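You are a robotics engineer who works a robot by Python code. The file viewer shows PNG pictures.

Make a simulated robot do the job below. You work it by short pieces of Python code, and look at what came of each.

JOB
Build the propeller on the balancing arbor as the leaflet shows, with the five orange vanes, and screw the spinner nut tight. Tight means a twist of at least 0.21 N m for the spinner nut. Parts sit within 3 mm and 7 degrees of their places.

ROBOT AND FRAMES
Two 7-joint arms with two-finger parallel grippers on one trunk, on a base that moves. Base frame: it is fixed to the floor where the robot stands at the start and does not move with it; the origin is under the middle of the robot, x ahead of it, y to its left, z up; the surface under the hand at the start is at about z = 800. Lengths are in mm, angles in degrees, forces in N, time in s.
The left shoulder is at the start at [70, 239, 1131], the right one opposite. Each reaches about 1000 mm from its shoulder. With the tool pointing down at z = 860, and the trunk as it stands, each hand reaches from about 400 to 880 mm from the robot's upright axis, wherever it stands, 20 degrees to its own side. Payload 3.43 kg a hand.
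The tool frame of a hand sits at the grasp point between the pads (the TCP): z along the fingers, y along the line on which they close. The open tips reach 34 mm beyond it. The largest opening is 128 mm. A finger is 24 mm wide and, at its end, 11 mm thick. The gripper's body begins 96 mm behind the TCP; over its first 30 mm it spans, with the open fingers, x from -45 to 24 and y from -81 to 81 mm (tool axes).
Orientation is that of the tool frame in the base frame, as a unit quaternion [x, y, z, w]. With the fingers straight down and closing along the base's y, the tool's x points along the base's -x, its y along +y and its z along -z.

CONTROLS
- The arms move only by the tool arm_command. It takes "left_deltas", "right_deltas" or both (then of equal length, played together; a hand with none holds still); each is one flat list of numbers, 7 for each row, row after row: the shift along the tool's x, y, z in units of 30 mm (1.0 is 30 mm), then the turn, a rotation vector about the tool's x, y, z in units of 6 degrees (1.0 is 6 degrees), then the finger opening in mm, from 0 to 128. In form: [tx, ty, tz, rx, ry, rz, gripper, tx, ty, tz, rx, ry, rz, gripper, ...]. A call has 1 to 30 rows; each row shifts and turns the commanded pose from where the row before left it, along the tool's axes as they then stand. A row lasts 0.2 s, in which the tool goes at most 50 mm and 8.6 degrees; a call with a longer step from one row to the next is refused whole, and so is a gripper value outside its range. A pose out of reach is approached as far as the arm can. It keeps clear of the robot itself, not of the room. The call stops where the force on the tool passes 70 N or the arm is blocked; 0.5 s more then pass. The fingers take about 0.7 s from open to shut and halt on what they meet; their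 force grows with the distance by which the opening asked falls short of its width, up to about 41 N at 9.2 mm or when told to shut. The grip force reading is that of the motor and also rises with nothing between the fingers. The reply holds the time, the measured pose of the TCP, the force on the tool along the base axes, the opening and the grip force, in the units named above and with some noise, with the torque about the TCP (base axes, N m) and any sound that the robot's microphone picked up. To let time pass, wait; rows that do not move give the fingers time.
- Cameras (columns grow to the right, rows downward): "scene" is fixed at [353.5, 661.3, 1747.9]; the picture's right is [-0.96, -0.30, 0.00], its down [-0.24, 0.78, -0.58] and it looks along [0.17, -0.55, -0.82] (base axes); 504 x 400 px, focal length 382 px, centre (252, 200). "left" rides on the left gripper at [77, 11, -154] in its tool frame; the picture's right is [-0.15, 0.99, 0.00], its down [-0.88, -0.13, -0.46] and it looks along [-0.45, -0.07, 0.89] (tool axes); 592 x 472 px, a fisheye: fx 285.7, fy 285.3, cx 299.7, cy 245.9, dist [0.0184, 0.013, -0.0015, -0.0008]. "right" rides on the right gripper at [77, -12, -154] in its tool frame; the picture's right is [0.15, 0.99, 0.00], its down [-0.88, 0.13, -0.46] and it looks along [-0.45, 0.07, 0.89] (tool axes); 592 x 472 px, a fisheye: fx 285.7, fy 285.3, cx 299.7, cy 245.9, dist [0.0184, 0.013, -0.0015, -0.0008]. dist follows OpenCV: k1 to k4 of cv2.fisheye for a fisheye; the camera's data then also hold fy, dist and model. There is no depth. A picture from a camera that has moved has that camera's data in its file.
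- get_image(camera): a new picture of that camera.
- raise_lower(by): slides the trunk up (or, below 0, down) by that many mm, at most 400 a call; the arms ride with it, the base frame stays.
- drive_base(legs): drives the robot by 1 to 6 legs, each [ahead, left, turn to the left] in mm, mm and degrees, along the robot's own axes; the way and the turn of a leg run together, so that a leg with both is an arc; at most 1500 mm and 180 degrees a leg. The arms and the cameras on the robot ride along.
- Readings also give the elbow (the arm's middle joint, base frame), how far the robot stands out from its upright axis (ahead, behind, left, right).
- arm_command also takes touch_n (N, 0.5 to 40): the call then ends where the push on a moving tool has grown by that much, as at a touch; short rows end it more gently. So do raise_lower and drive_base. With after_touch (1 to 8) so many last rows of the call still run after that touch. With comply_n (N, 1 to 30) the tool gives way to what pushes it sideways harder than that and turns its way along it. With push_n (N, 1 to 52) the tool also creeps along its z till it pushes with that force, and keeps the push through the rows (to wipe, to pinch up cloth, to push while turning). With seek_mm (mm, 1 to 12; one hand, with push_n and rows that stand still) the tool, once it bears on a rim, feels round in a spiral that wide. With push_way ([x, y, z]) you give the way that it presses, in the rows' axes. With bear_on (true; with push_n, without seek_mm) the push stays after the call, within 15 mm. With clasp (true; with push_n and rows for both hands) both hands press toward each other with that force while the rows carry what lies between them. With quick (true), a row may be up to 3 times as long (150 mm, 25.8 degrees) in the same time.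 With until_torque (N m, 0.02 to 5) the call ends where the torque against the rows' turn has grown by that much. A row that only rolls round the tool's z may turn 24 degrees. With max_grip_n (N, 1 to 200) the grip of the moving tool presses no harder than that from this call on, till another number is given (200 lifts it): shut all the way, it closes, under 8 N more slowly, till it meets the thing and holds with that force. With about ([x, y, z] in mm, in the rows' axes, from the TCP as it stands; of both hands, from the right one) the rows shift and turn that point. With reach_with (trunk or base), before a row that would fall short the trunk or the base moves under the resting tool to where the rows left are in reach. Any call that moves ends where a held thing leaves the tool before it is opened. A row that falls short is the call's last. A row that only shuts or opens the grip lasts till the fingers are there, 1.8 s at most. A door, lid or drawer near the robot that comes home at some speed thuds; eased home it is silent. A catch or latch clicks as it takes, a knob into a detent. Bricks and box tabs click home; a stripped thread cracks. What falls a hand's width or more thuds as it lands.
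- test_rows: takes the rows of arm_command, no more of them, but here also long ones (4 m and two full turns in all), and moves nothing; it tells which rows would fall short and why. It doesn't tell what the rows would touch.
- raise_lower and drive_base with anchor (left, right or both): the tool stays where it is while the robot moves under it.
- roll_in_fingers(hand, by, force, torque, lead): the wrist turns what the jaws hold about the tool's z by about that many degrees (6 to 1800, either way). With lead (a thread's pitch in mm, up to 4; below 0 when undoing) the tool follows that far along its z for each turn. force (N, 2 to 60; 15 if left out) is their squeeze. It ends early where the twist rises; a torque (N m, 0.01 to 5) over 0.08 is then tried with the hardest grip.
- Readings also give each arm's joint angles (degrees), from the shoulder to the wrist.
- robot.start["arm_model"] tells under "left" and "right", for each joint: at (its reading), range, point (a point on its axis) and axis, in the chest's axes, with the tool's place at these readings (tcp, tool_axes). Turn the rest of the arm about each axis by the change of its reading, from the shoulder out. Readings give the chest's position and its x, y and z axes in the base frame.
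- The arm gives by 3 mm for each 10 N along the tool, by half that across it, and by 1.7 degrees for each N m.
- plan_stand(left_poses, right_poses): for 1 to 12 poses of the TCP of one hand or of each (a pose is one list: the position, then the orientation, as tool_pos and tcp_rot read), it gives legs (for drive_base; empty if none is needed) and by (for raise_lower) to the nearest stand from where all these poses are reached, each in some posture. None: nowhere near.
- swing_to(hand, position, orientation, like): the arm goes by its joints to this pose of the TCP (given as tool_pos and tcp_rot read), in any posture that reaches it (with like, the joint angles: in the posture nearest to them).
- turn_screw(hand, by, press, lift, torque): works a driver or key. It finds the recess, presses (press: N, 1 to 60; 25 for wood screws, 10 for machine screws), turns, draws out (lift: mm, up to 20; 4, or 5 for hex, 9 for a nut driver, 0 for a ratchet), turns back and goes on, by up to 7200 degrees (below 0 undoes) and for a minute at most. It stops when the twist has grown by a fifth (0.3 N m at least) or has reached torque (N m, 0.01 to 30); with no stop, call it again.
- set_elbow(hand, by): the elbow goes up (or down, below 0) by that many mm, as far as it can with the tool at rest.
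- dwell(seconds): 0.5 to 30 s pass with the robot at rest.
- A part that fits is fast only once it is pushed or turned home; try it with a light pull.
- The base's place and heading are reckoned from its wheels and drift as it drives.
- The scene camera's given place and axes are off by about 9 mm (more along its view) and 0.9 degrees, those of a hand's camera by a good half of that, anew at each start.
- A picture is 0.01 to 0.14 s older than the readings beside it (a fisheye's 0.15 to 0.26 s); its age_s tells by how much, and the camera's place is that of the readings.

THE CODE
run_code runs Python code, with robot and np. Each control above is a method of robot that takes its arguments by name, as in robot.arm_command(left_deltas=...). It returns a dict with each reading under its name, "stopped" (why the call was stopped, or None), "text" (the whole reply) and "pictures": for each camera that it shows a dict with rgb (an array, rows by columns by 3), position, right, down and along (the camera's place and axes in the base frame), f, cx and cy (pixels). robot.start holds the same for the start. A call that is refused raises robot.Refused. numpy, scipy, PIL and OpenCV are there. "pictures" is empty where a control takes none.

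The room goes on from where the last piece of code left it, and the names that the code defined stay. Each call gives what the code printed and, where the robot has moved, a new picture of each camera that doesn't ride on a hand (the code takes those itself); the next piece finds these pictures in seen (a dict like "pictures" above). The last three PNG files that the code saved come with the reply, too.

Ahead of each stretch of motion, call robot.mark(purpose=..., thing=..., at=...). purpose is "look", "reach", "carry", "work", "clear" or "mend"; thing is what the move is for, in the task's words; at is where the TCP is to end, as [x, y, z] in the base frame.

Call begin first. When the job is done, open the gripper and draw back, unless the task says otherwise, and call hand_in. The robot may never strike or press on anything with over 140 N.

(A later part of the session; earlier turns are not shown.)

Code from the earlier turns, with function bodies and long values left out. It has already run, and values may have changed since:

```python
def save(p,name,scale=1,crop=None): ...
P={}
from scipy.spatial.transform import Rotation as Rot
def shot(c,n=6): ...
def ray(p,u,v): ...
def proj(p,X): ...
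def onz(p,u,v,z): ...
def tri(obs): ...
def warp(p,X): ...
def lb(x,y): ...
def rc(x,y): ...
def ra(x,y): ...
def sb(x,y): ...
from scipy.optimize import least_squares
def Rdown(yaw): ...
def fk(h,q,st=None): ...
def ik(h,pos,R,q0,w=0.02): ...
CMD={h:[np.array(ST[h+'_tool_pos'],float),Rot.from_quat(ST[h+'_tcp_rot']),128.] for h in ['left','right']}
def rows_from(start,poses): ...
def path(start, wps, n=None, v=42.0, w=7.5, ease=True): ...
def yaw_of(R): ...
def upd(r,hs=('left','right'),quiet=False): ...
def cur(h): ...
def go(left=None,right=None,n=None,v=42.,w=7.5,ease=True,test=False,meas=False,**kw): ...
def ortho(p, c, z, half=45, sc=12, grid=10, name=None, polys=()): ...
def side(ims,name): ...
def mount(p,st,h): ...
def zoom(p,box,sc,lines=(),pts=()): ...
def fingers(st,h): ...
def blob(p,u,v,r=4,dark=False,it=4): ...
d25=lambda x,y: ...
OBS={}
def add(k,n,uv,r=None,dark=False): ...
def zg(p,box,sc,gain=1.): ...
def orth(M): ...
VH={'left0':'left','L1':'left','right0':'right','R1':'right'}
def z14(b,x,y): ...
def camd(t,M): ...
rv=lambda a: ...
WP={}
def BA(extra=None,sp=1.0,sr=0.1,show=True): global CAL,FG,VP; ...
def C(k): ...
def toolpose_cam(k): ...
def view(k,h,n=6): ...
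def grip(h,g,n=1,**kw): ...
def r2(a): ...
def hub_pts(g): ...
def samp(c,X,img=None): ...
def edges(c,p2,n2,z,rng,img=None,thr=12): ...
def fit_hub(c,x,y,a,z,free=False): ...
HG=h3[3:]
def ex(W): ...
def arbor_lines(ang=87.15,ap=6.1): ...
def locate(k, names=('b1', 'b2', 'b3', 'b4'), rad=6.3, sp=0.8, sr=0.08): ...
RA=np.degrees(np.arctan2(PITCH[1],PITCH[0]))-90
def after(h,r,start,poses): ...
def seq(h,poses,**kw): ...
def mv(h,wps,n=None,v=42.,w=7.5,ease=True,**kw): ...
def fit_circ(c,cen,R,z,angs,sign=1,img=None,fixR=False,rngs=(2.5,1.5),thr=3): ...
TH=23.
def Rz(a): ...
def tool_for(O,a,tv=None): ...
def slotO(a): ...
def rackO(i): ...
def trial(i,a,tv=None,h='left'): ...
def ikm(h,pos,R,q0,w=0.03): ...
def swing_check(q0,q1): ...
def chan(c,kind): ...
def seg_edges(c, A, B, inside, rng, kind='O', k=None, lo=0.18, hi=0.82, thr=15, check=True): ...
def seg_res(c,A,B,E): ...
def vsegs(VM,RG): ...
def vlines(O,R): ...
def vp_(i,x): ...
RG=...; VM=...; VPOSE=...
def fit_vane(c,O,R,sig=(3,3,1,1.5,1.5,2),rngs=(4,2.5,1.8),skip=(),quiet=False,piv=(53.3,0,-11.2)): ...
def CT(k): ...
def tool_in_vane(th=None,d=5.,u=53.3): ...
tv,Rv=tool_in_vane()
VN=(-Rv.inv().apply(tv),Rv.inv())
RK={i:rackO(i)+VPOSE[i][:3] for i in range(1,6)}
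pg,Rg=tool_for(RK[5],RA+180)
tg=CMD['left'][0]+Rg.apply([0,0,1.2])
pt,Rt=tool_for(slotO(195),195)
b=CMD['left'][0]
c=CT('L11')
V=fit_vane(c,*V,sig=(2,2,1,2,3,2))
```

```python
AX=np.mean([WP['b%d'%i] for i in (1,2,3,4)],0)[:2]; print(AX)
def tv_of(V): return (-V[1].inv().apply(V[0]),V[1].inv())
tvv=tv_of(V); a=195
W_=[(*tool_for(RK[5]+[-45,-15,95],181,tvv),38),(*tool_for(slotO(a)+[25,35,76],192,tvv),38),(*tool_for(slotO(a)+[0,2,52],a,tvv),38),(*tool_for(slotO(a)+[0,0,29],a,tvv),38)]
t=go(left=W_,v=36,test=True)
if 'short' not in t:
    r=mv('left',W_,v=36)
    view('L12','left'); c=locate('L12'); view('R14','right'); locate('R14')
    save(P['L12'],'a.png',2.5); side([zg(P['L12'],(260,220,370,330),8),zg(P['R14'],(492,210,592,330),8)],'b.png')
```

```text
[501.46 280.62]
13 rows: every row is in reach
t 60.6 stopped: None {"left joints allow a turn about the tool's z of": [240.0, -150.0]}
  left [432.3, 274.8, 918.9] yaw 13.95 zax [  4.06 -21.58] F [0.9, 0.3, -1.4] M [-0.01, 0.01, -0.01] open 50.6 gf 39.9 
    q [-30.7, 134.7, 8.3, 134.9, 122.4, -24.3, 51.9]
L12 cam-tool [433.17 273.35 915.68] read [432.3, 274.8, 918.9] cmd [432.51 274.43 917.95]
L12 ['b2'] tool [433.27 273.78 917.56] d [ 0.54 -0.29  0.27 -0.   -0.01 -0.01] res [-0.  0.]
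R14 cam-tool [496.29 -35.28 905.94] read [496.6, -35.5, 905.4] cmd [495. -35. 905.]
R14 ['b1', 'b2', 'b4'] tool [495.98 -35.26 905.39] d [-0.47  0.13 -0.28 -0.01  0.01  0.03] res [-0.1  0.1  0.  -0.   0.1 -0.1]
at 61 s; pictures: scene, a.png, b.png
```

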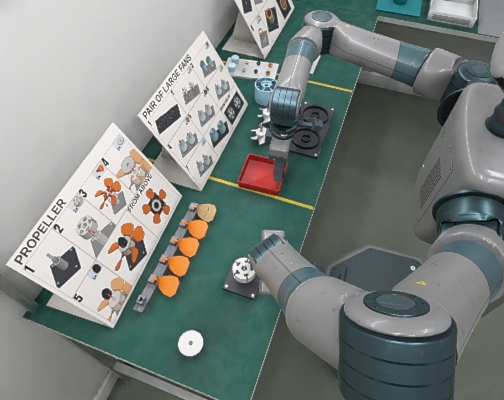

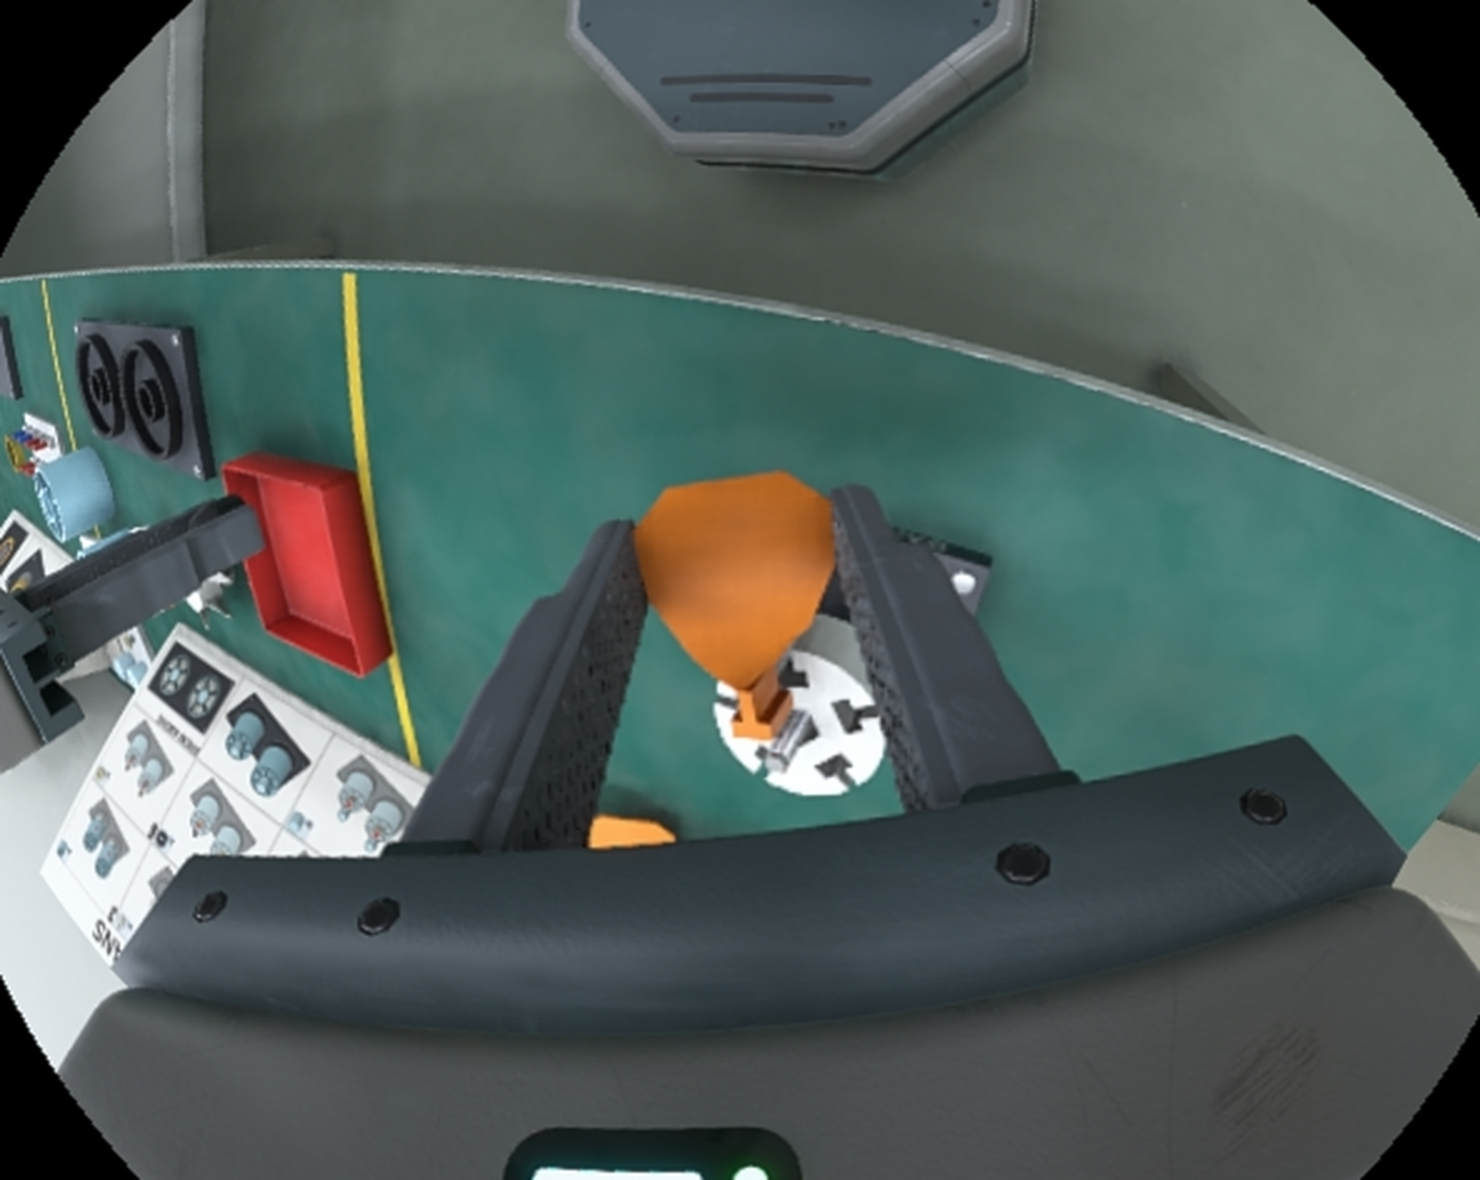

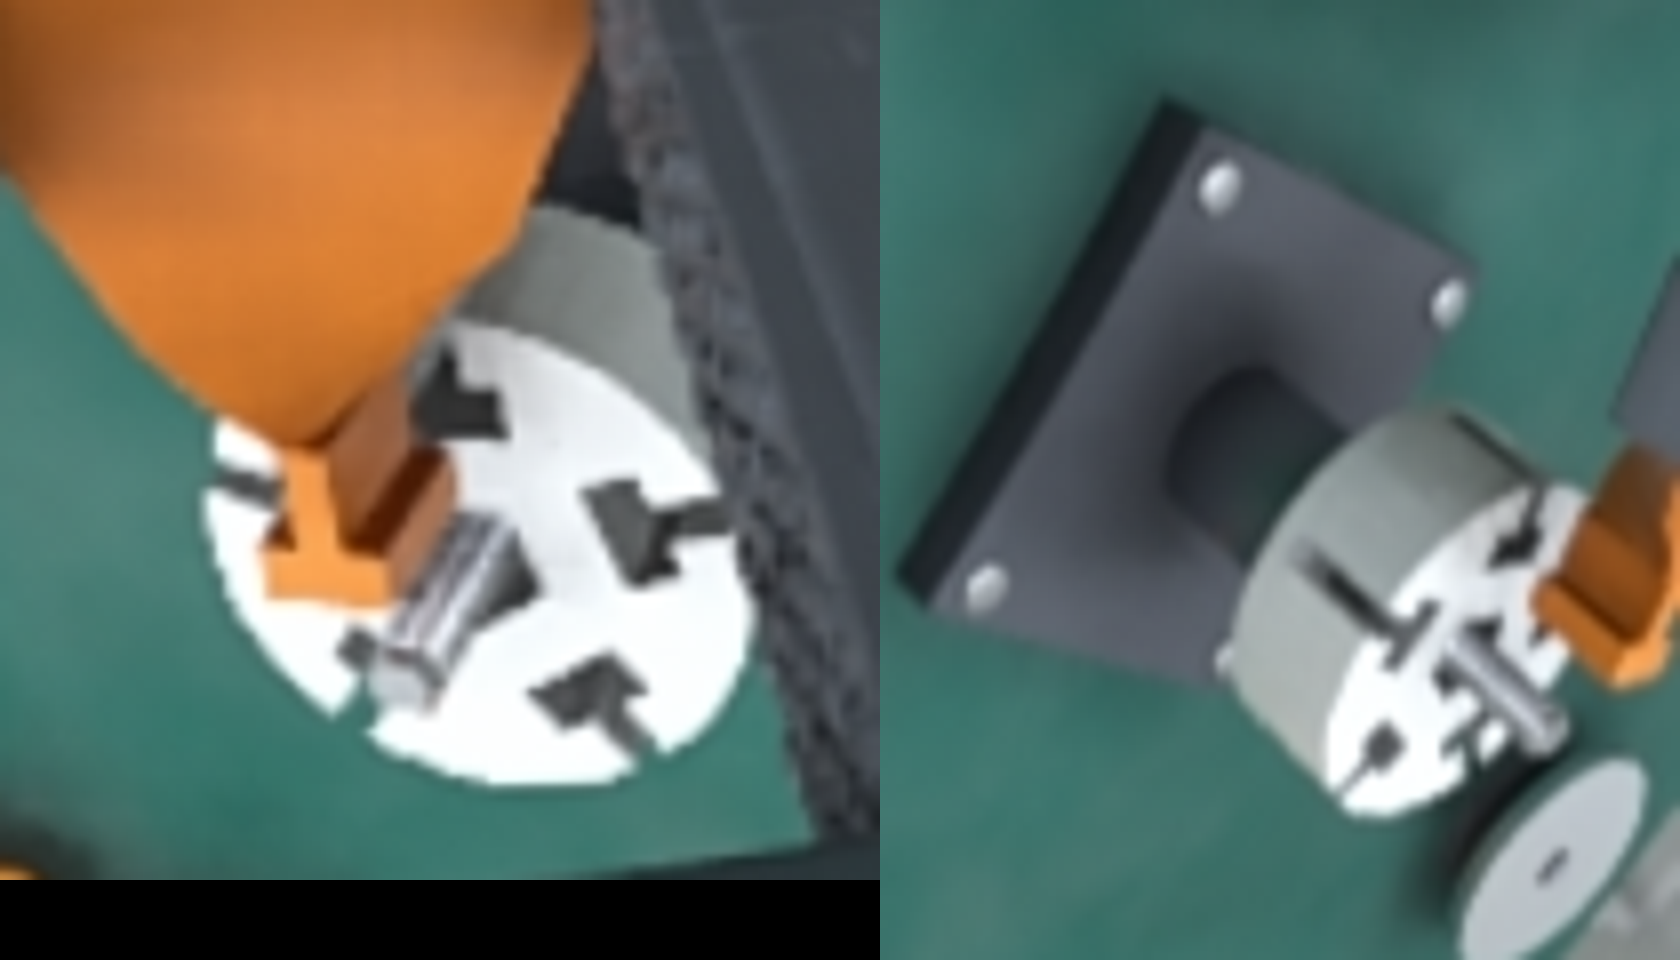

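```python
locate('L6')
def hub_edges(c,cen,a,z,g,rng):
    p,n=hub_pts(g); p2=p@r2(a).T+cen; n2=n@r2(a).T
    B=np.ascontiguousarray(np.asarray(c['rgb'],np.float32).mean(2)); E,ok=edges(c,p2,n2,z,rng,B,thr=20)
    X=lambda q:np.c_[q,np.full(len(q),z)][None]
    vi=samp(c,X(E-1.6*n2),B)[0]; vo=samp(c,X(E+1.6*n2),B)[0]; O_=chan(c,'O')
    ok&=(vi>165)&(vi-vo>45)&(samp(c,X(E-1.6*n2),O_)[0]<25)&(samp(c,X(E+1.6*n2),O_)[0]<25)
    return E,ok
vs=['R9','L6','L7','R13','L12']; CCs={k:C(k) for k in vs}; x=np.r_[AX,123,872.7,HG,np.zeros(3*len(vs))]
for rng in (2.5,1.8):
    DD={}
    for i,k in enumerate(vs):
        c=dict(CCs[k]); c['position']=c['position']+x[10+3*i:13+3*i]
        if k=='R9': c['rgb']=c['rgb']*1.3
        E,ok=hub_edges(c,x[:2],x[2],x[3],x[4:10],rng); D=np.c_[E,np.full(len(E),x[3])]-c['position']; DD[k]=(D,ok)
    def f(x):
        p,n=hub_pts(x[4:10]); p2=p@r2(x[2]).T+x[:2]; n2=n@r2(x[2]).T; o=[]
        for i,k in enumerate(vs):
            D,ok=DD[k]; c0=CCs[k]['position']+x[10+3*i:13+3*i]; E=c0[:2]+D[:,:2]*((x[3]-c0[2])/D[:,2])[:,None]
            o+=[((p2-E)*n2).sum(1)[ok]/.3,x[10+3*i:13+3*i]/(.8 if k=='L12' else .3)]
        return np.concatenate(o)
    s=least_squares(f,x,loss='cauchy'); x=s.x
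print(x[:10],x[10:].reshape(-1,3),[DD[k][1].sum() for k in vs])
HC=x[:2].copy();HA=x[2];HZ=x[3];HG=x[4:10].copy()
def hub_lines(z=None):
    R,ap,r1,r2_,hw,nw=HG; L=[]
    for i in range(5):
        q=np.array([(R,-nw),(r2_,-nw),(r2_,-hw),(r1,-hw),(r1,hw),(r2_,hw),(r2_,nw),(R,nw)]+[r2(b)@[R,0] for b in np.linspace(8,67.7,8)])@r2(HA+72*i).T+HC
        L.append(np.c_[q,np.full(len(q),z or HZ)])
    return L
def loc_hub(k):
    t0,R0_=VP[k] if k in VP else toolpose_cam(k); tp,Rp=toolpose_cam(k); ct,cM=CAL[VH[k]]; x=np.r_[t0-tp,0,0,0]
    p,n=hub_pts(HG); p2=p@r2(HA).T+HC; n2=n@r2(HA).T; got=[b for b in ('b1','b2','b3','b4') if (k,b) in OBS]
    def cam(x): R=rv(x[3:])@Rp; return dict(camd(tp+x[:3]+R@ct,R@cM),rgb=P[k]['rgb'])
    for rng in (3,2,1.6):
        c=cam(x); E,ok=hub_edges(c,HC,HA,HZ,HG,rng); uv=proj(c,np.c_[E,np.full(len(E),HZ)])[ok]
        def f(x):
            c=cam(x); o=[((p2[ok]-onz(c,uv[:,0],uv[:,1],HZ)[:,:2])*n2[ok]).sum(1)/.25,x[:3]/.9,x[3:]/.08]
            if got: o.append((proj(c,np.array([WP[b] for b in got]))-np.array([OBS[(k,b)] for b in got])).ravel()/.4)
            return np.concatenate(o)
        s=least_squares(f,x,loss='soft_l1'); x=s.x
    VP[k]=(tp+x[:3],rv(x[3:])@Rp); print(k,'by hub',VP[k][0],'d',x,'n',ok.sum(),'sd',np.sqrt(np.diag(np.linalg.inv(s.jac.T@s.jac)))[:3]); return C(k)
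c=loc_hub('L12')
ct_=CT('L12'); ct_['useO']=False
V12=fit_vane(ct_,*V,sig=(1,1,1,1,1.5,1),skip=('hsB','hfB','nB'))
def world(k,V): t,R=VP[k]; R=Rot.from_matrix(R); return t+R.apply(V[0]),R*V[1]
def slotO(a): return np.r_[HC+r2(a)@[(HG[2]+HG[3])/2-RG[1]/2,0],HZ]
def prism(O,R,h=19):
    hw,hl,nw,ne=RG; q=np.array([(ne,nw),(hl,nw),(hl,hw),(0,hw),(0,-hw),(hl,-hw),(hl,-nw),(ne,-nw)])
    T=O+R.apply(np.c_[q,np.zeros(8)]); B=O+R.apply(np.c_[q,np.full(8,-h)]); return [T,B]+[[T[i],B[i]] for i in (2,3,4,5)]
def report(k,V,a):
    O,R=world(k,V); e=Rz(-a).apply(O+R.apply([3,0,-19])-slotO(a))-[3,0,0]; print('root foot in slot frame',e,'top',Rz(-a).apply(O-slotO(a)),'rot',np.degrees((Rz(-a)*R).as_rotvec())); return O,R
a=HA+72; O,R=report('L12',V12,a); report('L12',V,a)
cr=loc_hub('R14')
side([zoom(c,(285,255,335,305),18,hub_lines()+prism(O,R)),zoom(cr,(552,255,592,305),18,hub_lines()+prism(O,R))],'a.png')
side([zg(c,(285,255,335,305),18),zg(cr,(552,255,592,305),18)],'b.png')
```

```text
L6 ['b2', 'b3', 'b4'] tool [640.62 448.91 964.5 ] d [-0.7  -0.54 -0.37 -0.01  0.   -0.04] res [ 0.   0.2  0.  -0.1 -0.1 -0.2]
[501.32 280.76 122.93 872.88  29.19   6.69  15.42  21.51   6.1    2.11] [[-0.02  0.07 -0.15]
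 [ 0.02 -0.07  0.34]
 [ 0.01 -0.03  0.08]
 [-0.02  2.33 -1.76]
 [ 0.06 -0.09 -0.68]] [np.int64(171), np.int64(191), np.int64(189), np.int64(192), np.int64(147)]
L12 by hub [433.34 273.63 916.9 ] d [ 0.61 -0.45 -0.39  0.02 -0.    0.03] n 148 sd [0.22 0.13 0.3 ]
vane d [ 0.08 -0.01  0.05 -0.16 -0.18  0.04] sd [0.11 0.18 0.3  0.51 0.37 0.3 ] [('tAtB', 10), ('tBB1', 9), ('B1B2', 6), ('B2B3', 10), ('tAA1', 9), ('A1A2', 10), ('A2A3', 10), ('back', 6), ('hsA', 2), ('nA', 4)] mad 0.10
root foot in slot frame [-0.11  1.16  8.6 ] top [-0.2   1.22 27.58] rot [-0.18 -0.26  0.05]
root foot in slot frame [-0.22  1.22  8.7 ] top [-0.24  1.23 27.7 ] rot [-0.01 -0.07  0.01]
R14 by hub [496.26 -33.76 905.41] d [-0.18  1.63 -0.26 -0.21  0.02  0.11] n 154 sd [0.5  0.55 0.63]
at 61 s; pictures: a.png, b.png
```

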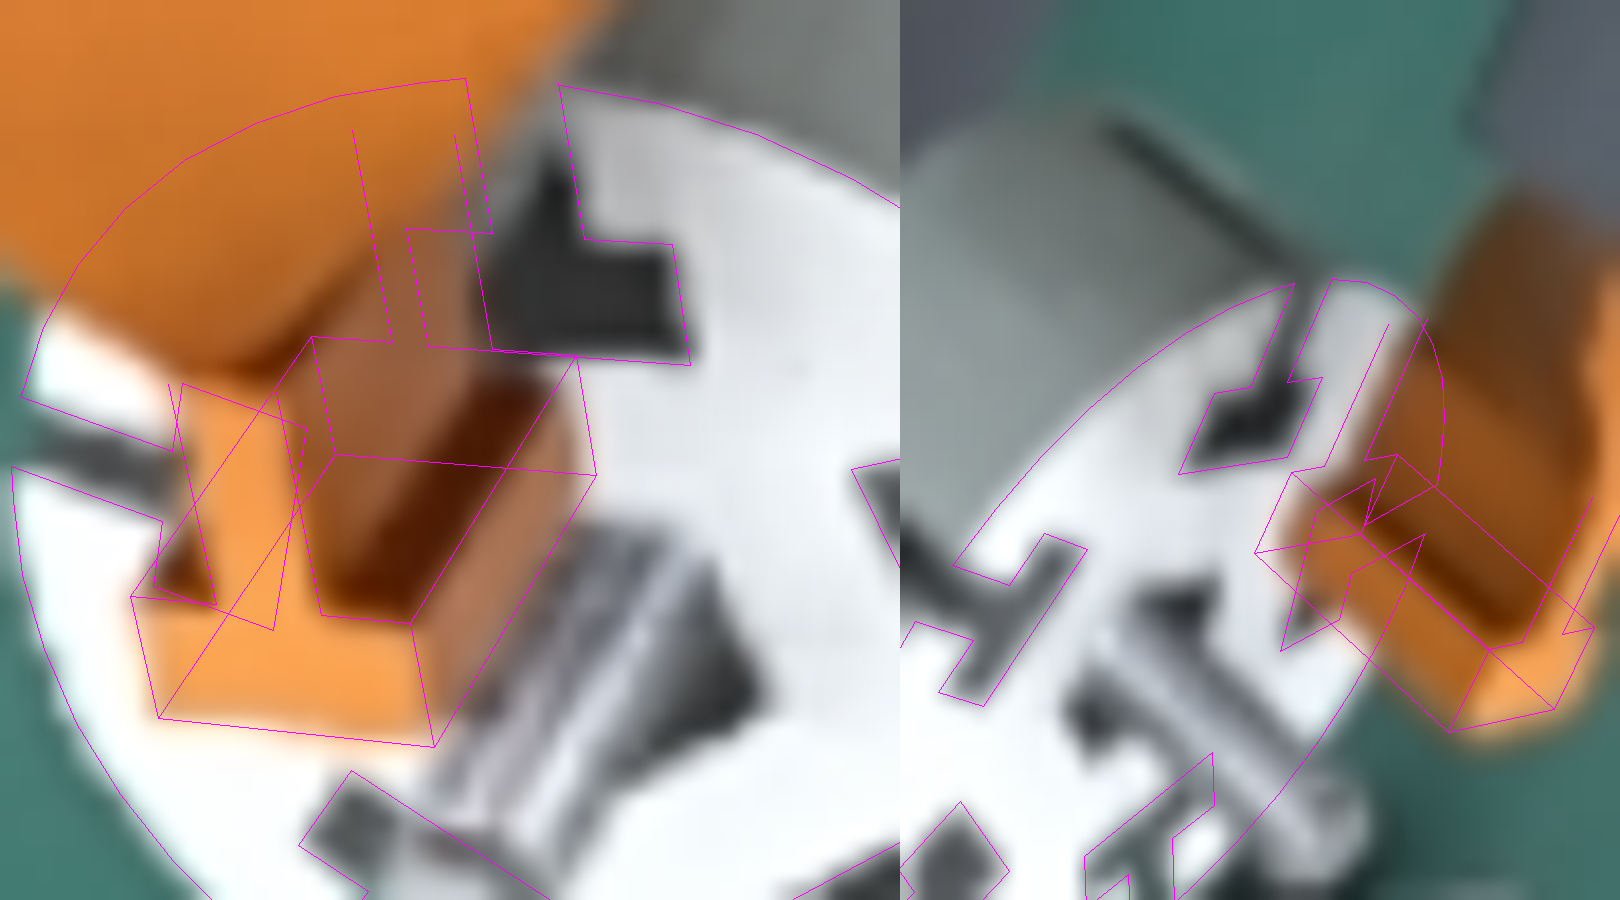

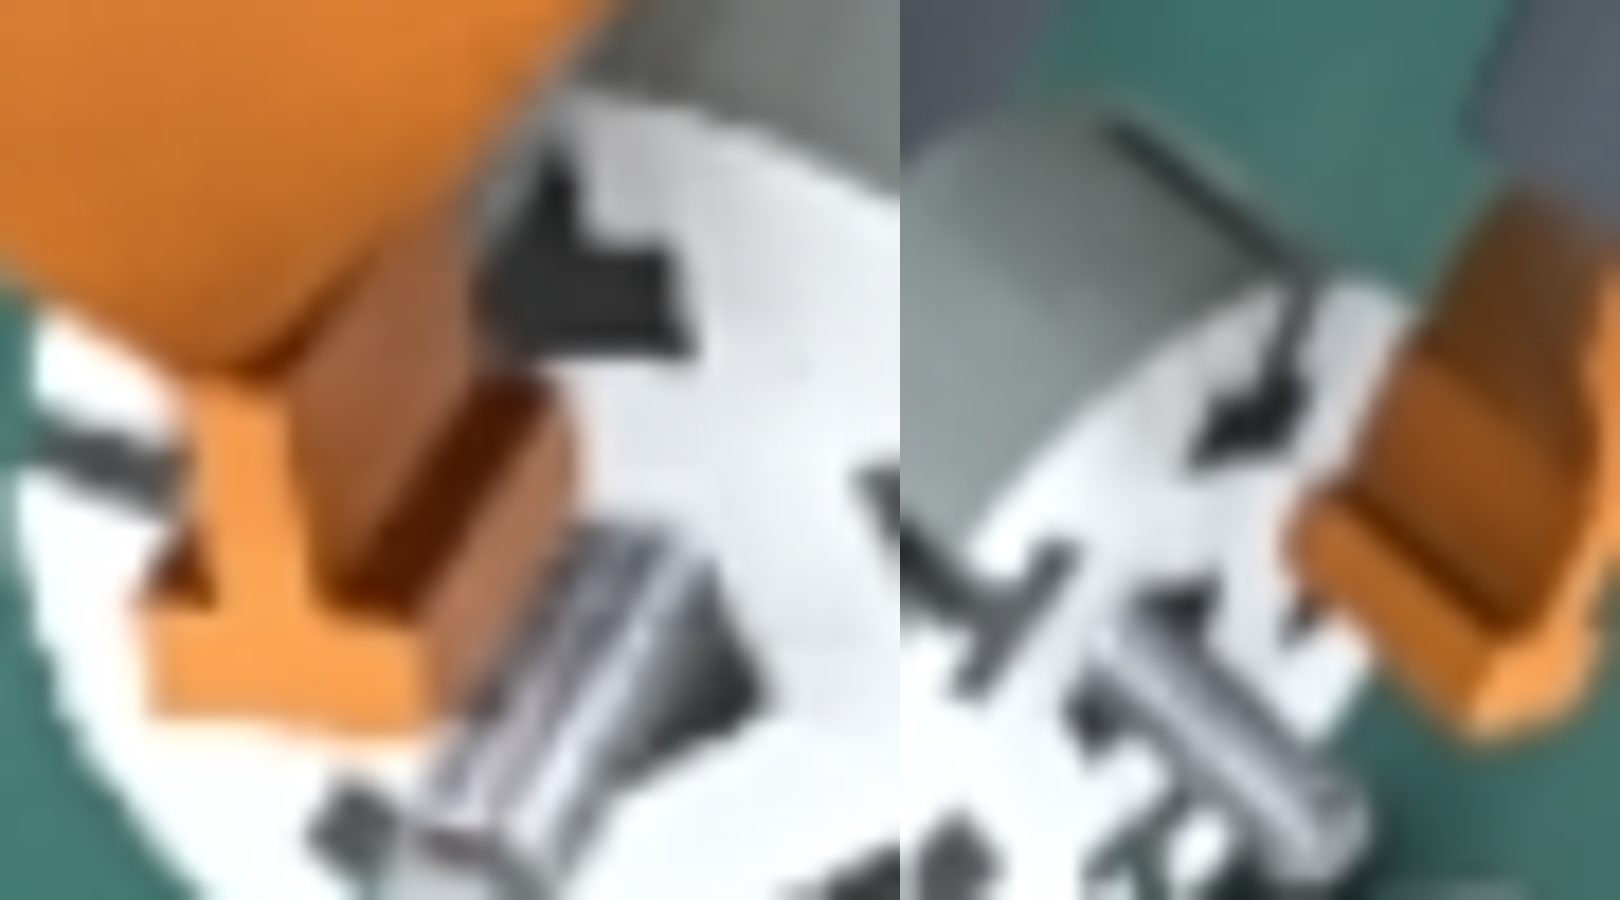

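```python
RH=18.
def report(k,V,a):
    O,R=world(k,V); e=Rz(-a).apply(O+R.apply([3,0,-RH])-slotO(a))-[3,0,0]; ro=np.degrees((Rz(-a)*R).as_rotvec())
    print('root foot in slot frame',e,'top',Rz(-a).apply(O-slotO(a)),'rot',ro); return O,R,e,ro
NV=[13]
def look(a,Vp,skip=('hsB','hfB','nB'),sig=(1,1,1,1,1.5,1),right=False):
    k='L%d'%NV[0]; NV[0]+=1
    view(k,'left'); locate(k); c=loc_hub(k); Vn=fit_vane(CT(k),*Vp,sig=sig,skip=skip)
    O,R,e,ro=report(k,Vn,a)
    ims=[zoom(c,(280,255,330,305),14,hub_lines()+prism(O,R,RH)),zg(c,(280,255,330,305),14)]
    if right:
        P['tmp']=shot('right',3); ims.append(zg(P['tmp'],(532,240,592,340),7))
    side(ims,'a.png'); return Vn,e,ro
Rc=CMD['left'][1]; b=CMD['left'][0]+Rz(a).apply([0.4,-1.2,0])
r=seq('left',[(b+[0,0,-3],Rc,38),(b+[0,0,-6],Rc,38),(b+[0,0,-7.5],Rc,38)])
V13,e,ro=look(a,V12,right=True)
```

```text
t 61.6 stopped: None {"left joints allow a turn about the tool's z of": [240.0, -160.0]}
  left [432.8, 275.9, 910.8] yaw 13.95 zax [  4.06 -21.58] F [0.4, 0.4, -0.6] M [-0.01, 0.03, -0.01] open 50.6 gf 40.0 
    q [-31.4, 134.7, 7.6, 134.9, 121.4, -23.4, 52.0]
L13 cam-tool [432.4  275.57 909.2 ] read [432.8, 275.9, 910.8] cmd [431.81 275.48 910.45]
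L13 ['b2'] tool [433.98 274.49 910.71] d [ 1.38 -1.25  0.71 -0.02 -0.03 -0.02] res [-0.1  0.1]
L13 by hub [433.3  275.87 910.37] d [ 0.7   0.14  0.37 -0.09  0.01  0.08] n 142 sd [0.22 0.16 0.29]
vane d [ 0.12 -0.18  0.27 -0.14 -0.15 -0.23] sd [0.11 0.16 0.27 0.49 0.37 0.29] [('tAtB', 10), ('tBB1', 9), ('B1B2', 8), ('B2B3', 10), ('tAA1', 9), ('A1A2', 10), ('A2A3', 10), ('back', 6), ('hsA', 2), ('nA', 4)] mad 0.10
root foot in slot frame [-0.51 -1.    3.19] top [-0.65 -0.93 21.17] rot [-0.22 -0.44 -0.13]
at 62 s; pictures: scene, a.png
```

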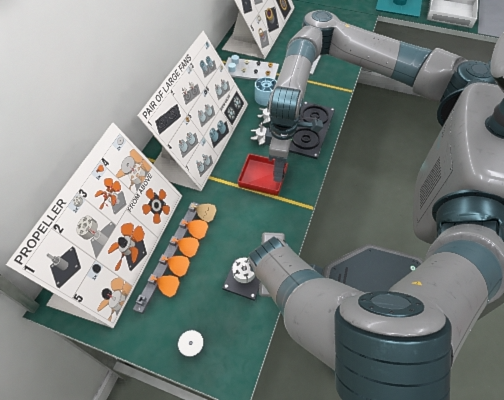

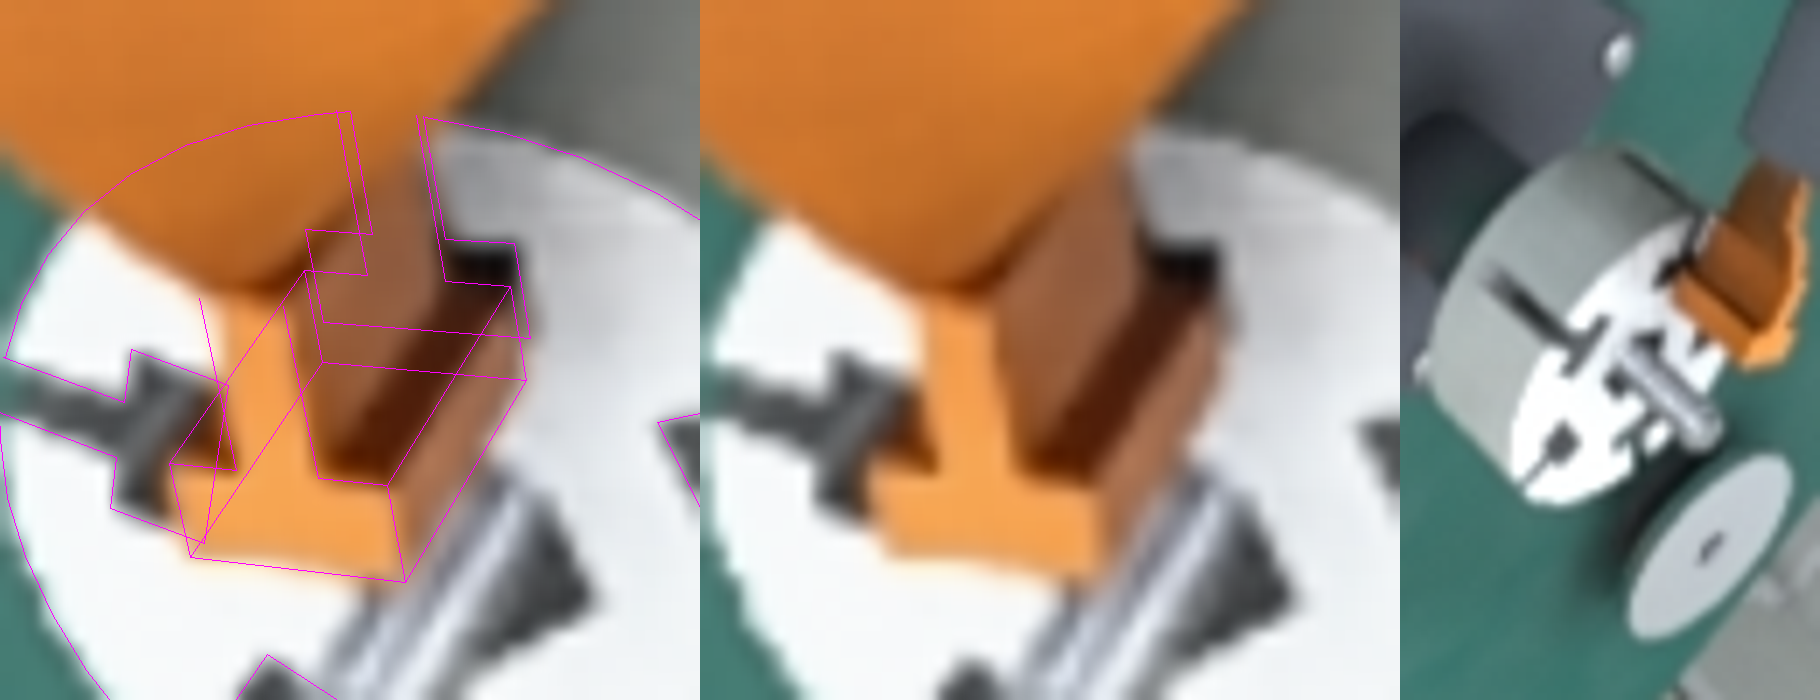

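```python
OBS.pop(('L13','b2')); loc_hub('L13'); _,_,e,ro=report('L13',V13,a)
def look(a,Vp,skip=('hsB','hfB','nB'),sig=(1,1,1,1,1.5,1),right=False):
    k='L%d'%NV[0]; NV[0]+=1
    view(k,'left'); c=loc_hub(k); Vn=fit_vane(CT(k),*Vp,sig=sig,skip=skip)
    O,R,e,ro=report(k,Vn,a)
    ims=[zoom(c,(280,255,330,305),14,hub_lines()+prism(O,R,RH)),zg(c,(280,255,330,305),14)]
    if right:
        P['tmp']=shot('right',3); ims.append(zg(P['tmp'],(532,240,592,340),7))
    side(ims,'a.png'); return Vn,e,ro
b=CMD['left'][0]+Rz(a).apply([-e[0]+.1,-e[1]*.8,0])
r=seq('left',[(b+[0,0,-1.2],Rc,38),(b+[0,0,-2.2],Rc,38)])
V14,e,ro=look(a,V13,right=True)
```

```text
L13 by hub [433.19 275.87 910.53] d [ 0.59  0.14  0.53 -0.06  0.04  0.09] n 142 sd [0.22 0.15 0.3 ]
root foot in slot frame [-0.4  -1.06  3.33] top [-0.54 -0.97 21.31] rot [-0.25 -0.46 -0.12]
t 62.3 stopped: None {"left joints allow a turn about the tool's z of": [240.0, -160.0]}
  left [432.0, 274.8, 908.9] yaw 13.95 zax [  4.06 -21.58] F [-0.2, 0.9, 0.7] M [-0.02, -0.03, 0.02] open 50.6 gf 40.3 
    q [-31.9, 135.2, 7.6, 135.1, 121.0, -22.6, 52.5]
L14 cam-tool [431.74 275.28 908.78] read [432.0, 274.8, 908.9] cmd [431.55 274.54 908.25]
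L14 by hub [432.47 274.28 908.29] d [ 0.6  -0.76 -0.55  0.01 -0.02  0.04] n 142 sd [0.21 0.13 0.28]
vane d [-0.05  0.02 -0.08  0.15  0.13  0.03] sd [0.11 0.16 0.27 0.48 0.35 0.29] [('tAtB', 10), ('tBB1', 9), ('B1B2', 6), ('B2B3', 10), ('tAA1', 9), ('A1A2', 10), ('A2A3', 10), ('back', 6), ('hsA', 2), ('nA', 4)] mad 0.09
root foot in slot frame [0.6  0.3  1.18] top [ 0.52  0.36 19.16] rot [-0.17 -0.25 -0.13]
at 62 s; pictures: scene, a.png
```

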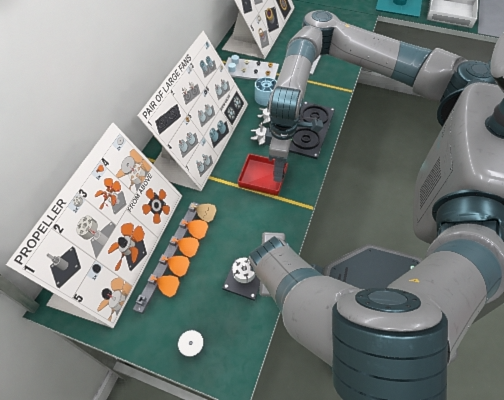

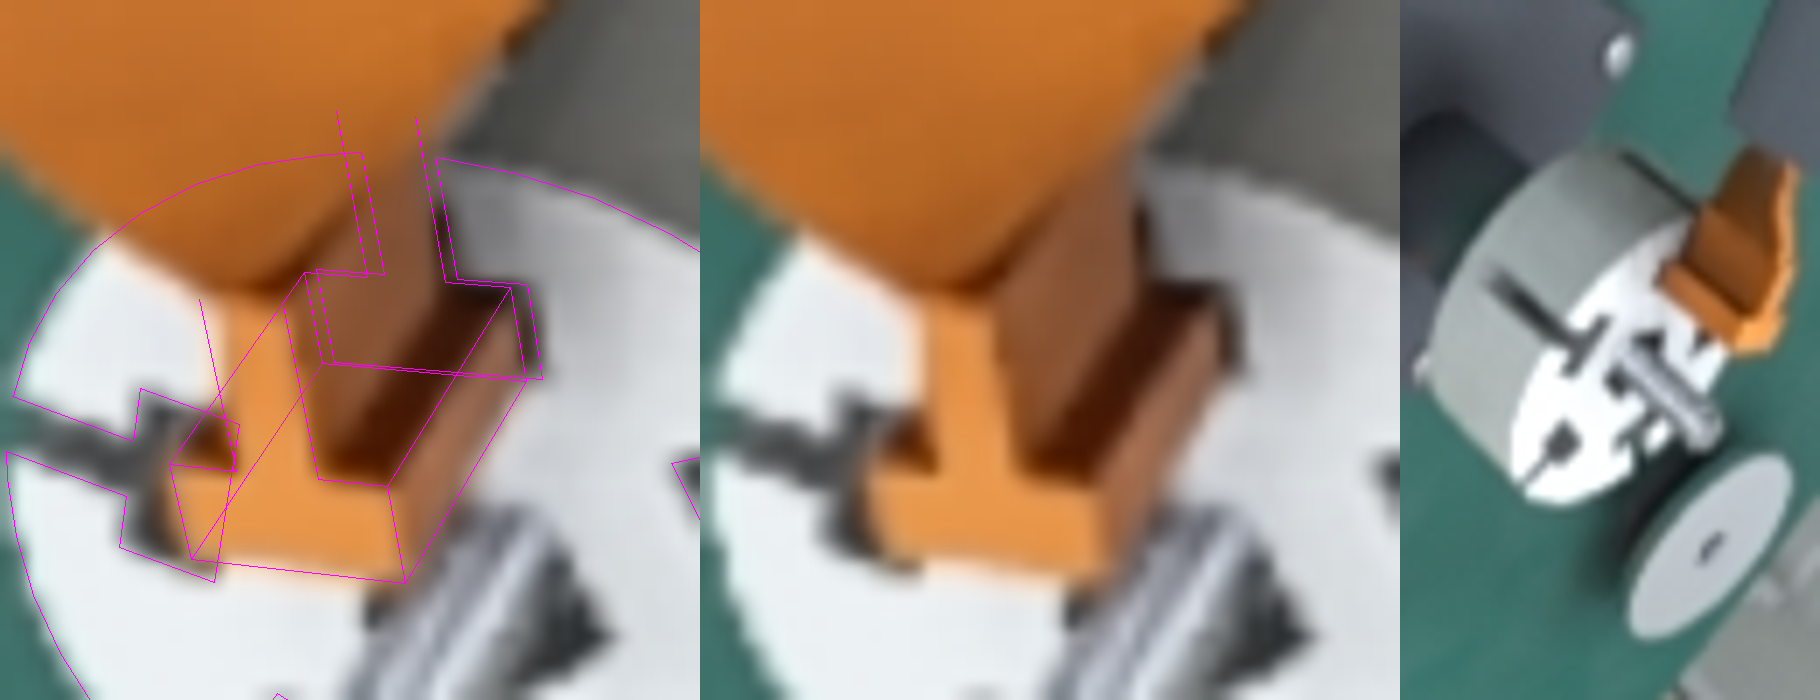

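```python
V15,e,ro=look(a,V14)
```

```text
L15 cam-tool [431.74 275.28 908.78] read [432.0, 274.8, 908.9] cmd [431.55 274.54 908.25]
L15 by hub [432.51 274.27 908.25] d [ 0.64 -0.78 -0.59  0.01 -0.02  0.04] n 143 sd [0.21 0.13 0.28]
vane d [ 0.01 -0.02  0.02  0.02 -0.04 -0.03] sd [0.1  0.16 0.27 0.48 0.35 0.28] [('tAtB', 10), ('tBB1', 9), ('B1B2', 7), ('B2B3', 10), ('tAA1', 9), ('A1A2', 10), ('A2A3', 10), ('back', 6), ('hsA', 2), ('nA', 4)] mad 0.09
root foot in slot frame [0.57 0.34 1.12] top [ 0.48  0.39 19.1 ] rot [-0.14 -0.29 -0.16]
at 62 s; pictures: a.png
```

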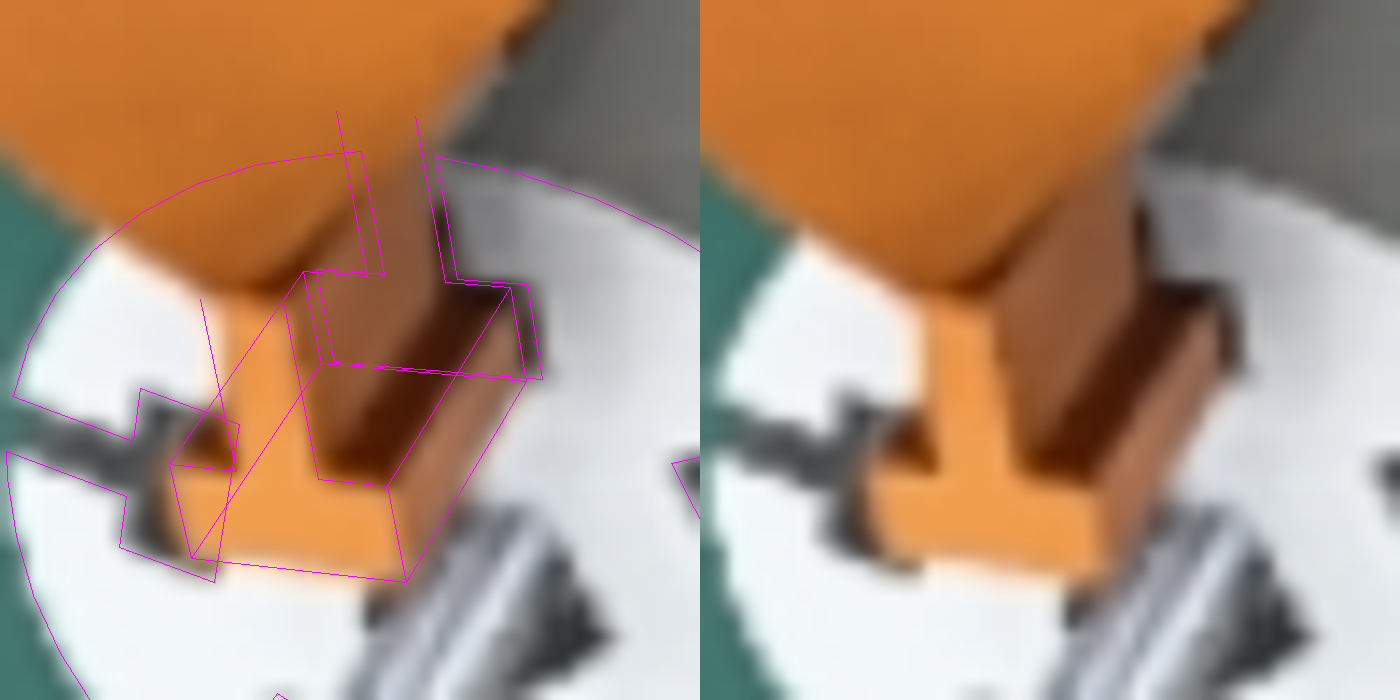

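```python
b=CMD['left'][0]+Rz(a).apply([-.3,-.2,0])
r=seq('left',[(b+[0,0,-z],Rc,38) for z in (1,2,3.2,4.5)],touch_n=3)
V16,e,ro=look(a,V15,sig=(1,1,1,2,3,2),right=True)
```

```text
t 63.5 stopped: None {"left joints allow a turn about the tool's z of": [240.0, -160.0]}
  left [432.3, 275.3, 905.2] yaw 13.97 zax [  3.95 -21.59] F [-0.2, 0.5, -0.4] M [-0.02, 0.0, -0.02] open 50.6 gf 39.7 
    q [-32.7, 135.4, 7.4, 134.9, 120.5, -21.9, 52.6]
L16 cam-tool [432.32 274.85 902.65] read [432.3, 275.3, 905.2] cmd [431.79 274.81 903.75]
L16 by hub [433.09 274.   903.61] d [ 0.78 -1.08 -0.32 -0.02  0.04  0.58] n 148 sd [0.21 0.17 0.28]
vane d [ 0.07 -0.1   0.15  0.02 -0.09 -0.13] sd [0.11 0.17 0.28 0.53 0.37 0.31] [('tAtB', 10), ('tBB1', 9), ('B1B2', 7), ('B2B3', 10), ('tAA1', 9), ('A1A2', 10), ('A2A3', 10), ('back', 6), ('hsA', 2), ('nA', 4)] mad 0.08
root foot in slot frame [ 0.14  0.34 -3.54] top [-0.02  0.35 14.43] rot [-0.08 -0.51  0.23]
at 64 s; pictures: scene, a.png
```

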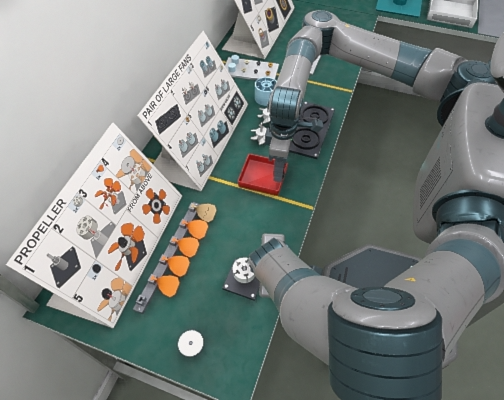

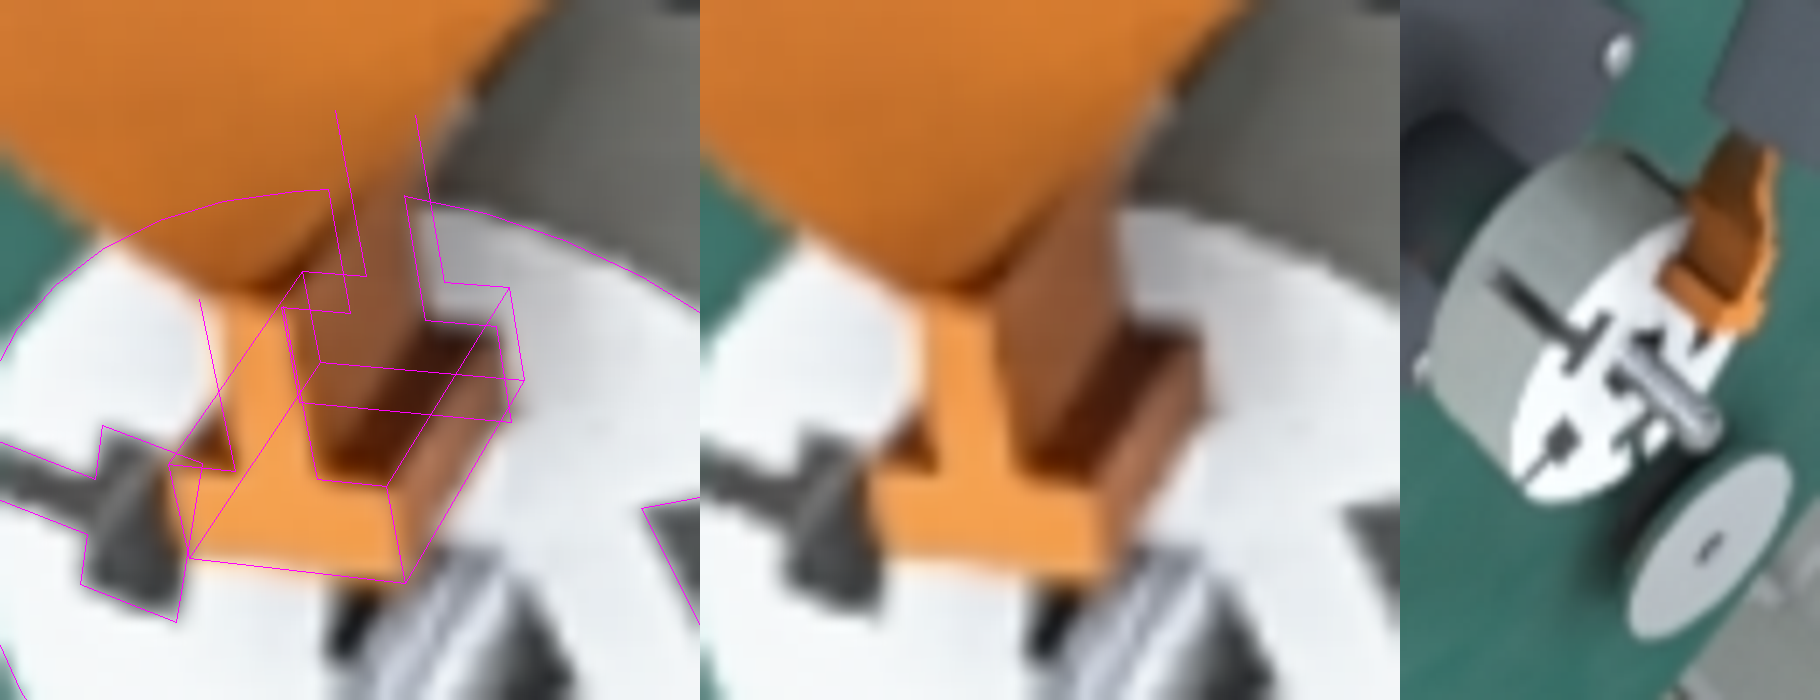

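```python
def loc_hub(k):
    global HA
    tp,Rp=toolpose_cam(k); ct,cM=CAL[VH[k]]; x=np.zeros(7); p,n=hub_pts(HG)
    def cam(x): R=rv(x[3:6])@Rp; return dict(camd(tp+x[:3]+R@ct,R@cM),rgb=P[k]['rgb'])
    for rng in (3.5,2.5,2,1.6):
        c=cam(x); E,ok=hub_edges(c,HC,HA+x[6],HZ,HG,rng); uv=proj(c,np.c_[E,np.full(len(E),HZ)])[ok]
        def f(x):
            c=cam(x); M=r2(HA+x[6]).T
            return np.r_[((p[ok]@M+HC-onz(c,uv[:,0],uv[:,1],HZ)[:,:2])*(n[ok]@M)).sum(1)/.25,x[:3]/1.,x[3:6]/.1,x[6]/3]
        s=least_squares(f,x,loss='soft_l1'); x=s.x
    HA+=x[6]; VP[k]=(tp+x[:3],rv(x[3:6])@Rp); print(k,'by hub',VP[k][0],'-cmd',VP[k][0]-CMD[VH[k]][0],'d',x,'HA %.2f'%HA,'n',ok.sum(),'sd',np.sqrt(np.diag(np.linalg.inv(s.jac.T@s.jac)))[[0,1,2,6]]); return C(k)
def look(j,Vp,skip=('hsB','hfB','nB'),sig=(1,1,1,1,1.5,1),right=False):
    k='L%d'%NV[0]; NV[0]+=1
    view(k,'left'); c=loc_hub(k); Vn=fit_vane(CT(k),*Vp,sig=sig,skip=skip)
    O,R,e,ro=report(k,Vn,HA+72*j)
    ims=[zoom(c,(270,245,340,315),10,hub_lines()+prism(O,R,RH)),zg(c,(280,255,330,305),14)]
    if right:
        P['tmp']=shot('right',3); ims.append(zg(P['tmp'],(532,240,592,340),7))
    side(ims,'a.png'); return Vn,e,ro
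b=CMD['left'][0]+Rz(a).apply([0,-.2,0])
r=seq('left',[(b+[0,0,-z],Rc,38) for z in (2.5,5.5,8.5,11,13,14.2,15)],touch_n=3)
V17,e,ro=look(1,V16,sig=(1,1,1,2,3,2),right=True)
```

```text
t 66.0 stopped: None {"left joints allow a turn about the tool's z of": [240.0, -160.0]}
  left [432.3, 273.4, 888.4] yaw 14.05 zax [  4.2  -21.56] F [0.5, 0.7, 2.5] M [0.04, -0.1, 0.03] open 50.6 gf 40.4 
    q [-35.3, 135.0, 7.8, 135.0, 115.1, -20.4, 56.7]
L17 cam-tool [431.05 273.78 886.49] read [432.3, 273.4, 888.4] cmd [431.74 275.   888.75]
L17 by hub [433.23 274.61 887.72] -cmd [ 1.49 -0.39 -1.03] d [ 1.55  1.02  0.27 -0.03  0.14  0.01 -0.72] HA 122.21 n 130 sd [0.25 0.15 0.38 0.17]
vane d [-0.15  0.3  -0.45  0.17  1.11  0.66] sd [0.11 0.18 0.29 0.56 0.38 0.32] [('tAtB', 10), ('tBB1', 9), ('B1B2', 6), ('B2B3', 10), ('tAA1', 9), ('A1A2', 10), ('A2A3', 10), ('back', 6), ('hsA', 2), ('nA', 5)] mad 0.10
root foot in slot frame [ -0.37   0.18 -18.87] top [-0.16  0.09 -0.84] rot [0.09 0.64 1.13]
at 66 s; pictures: scene, a.png
```

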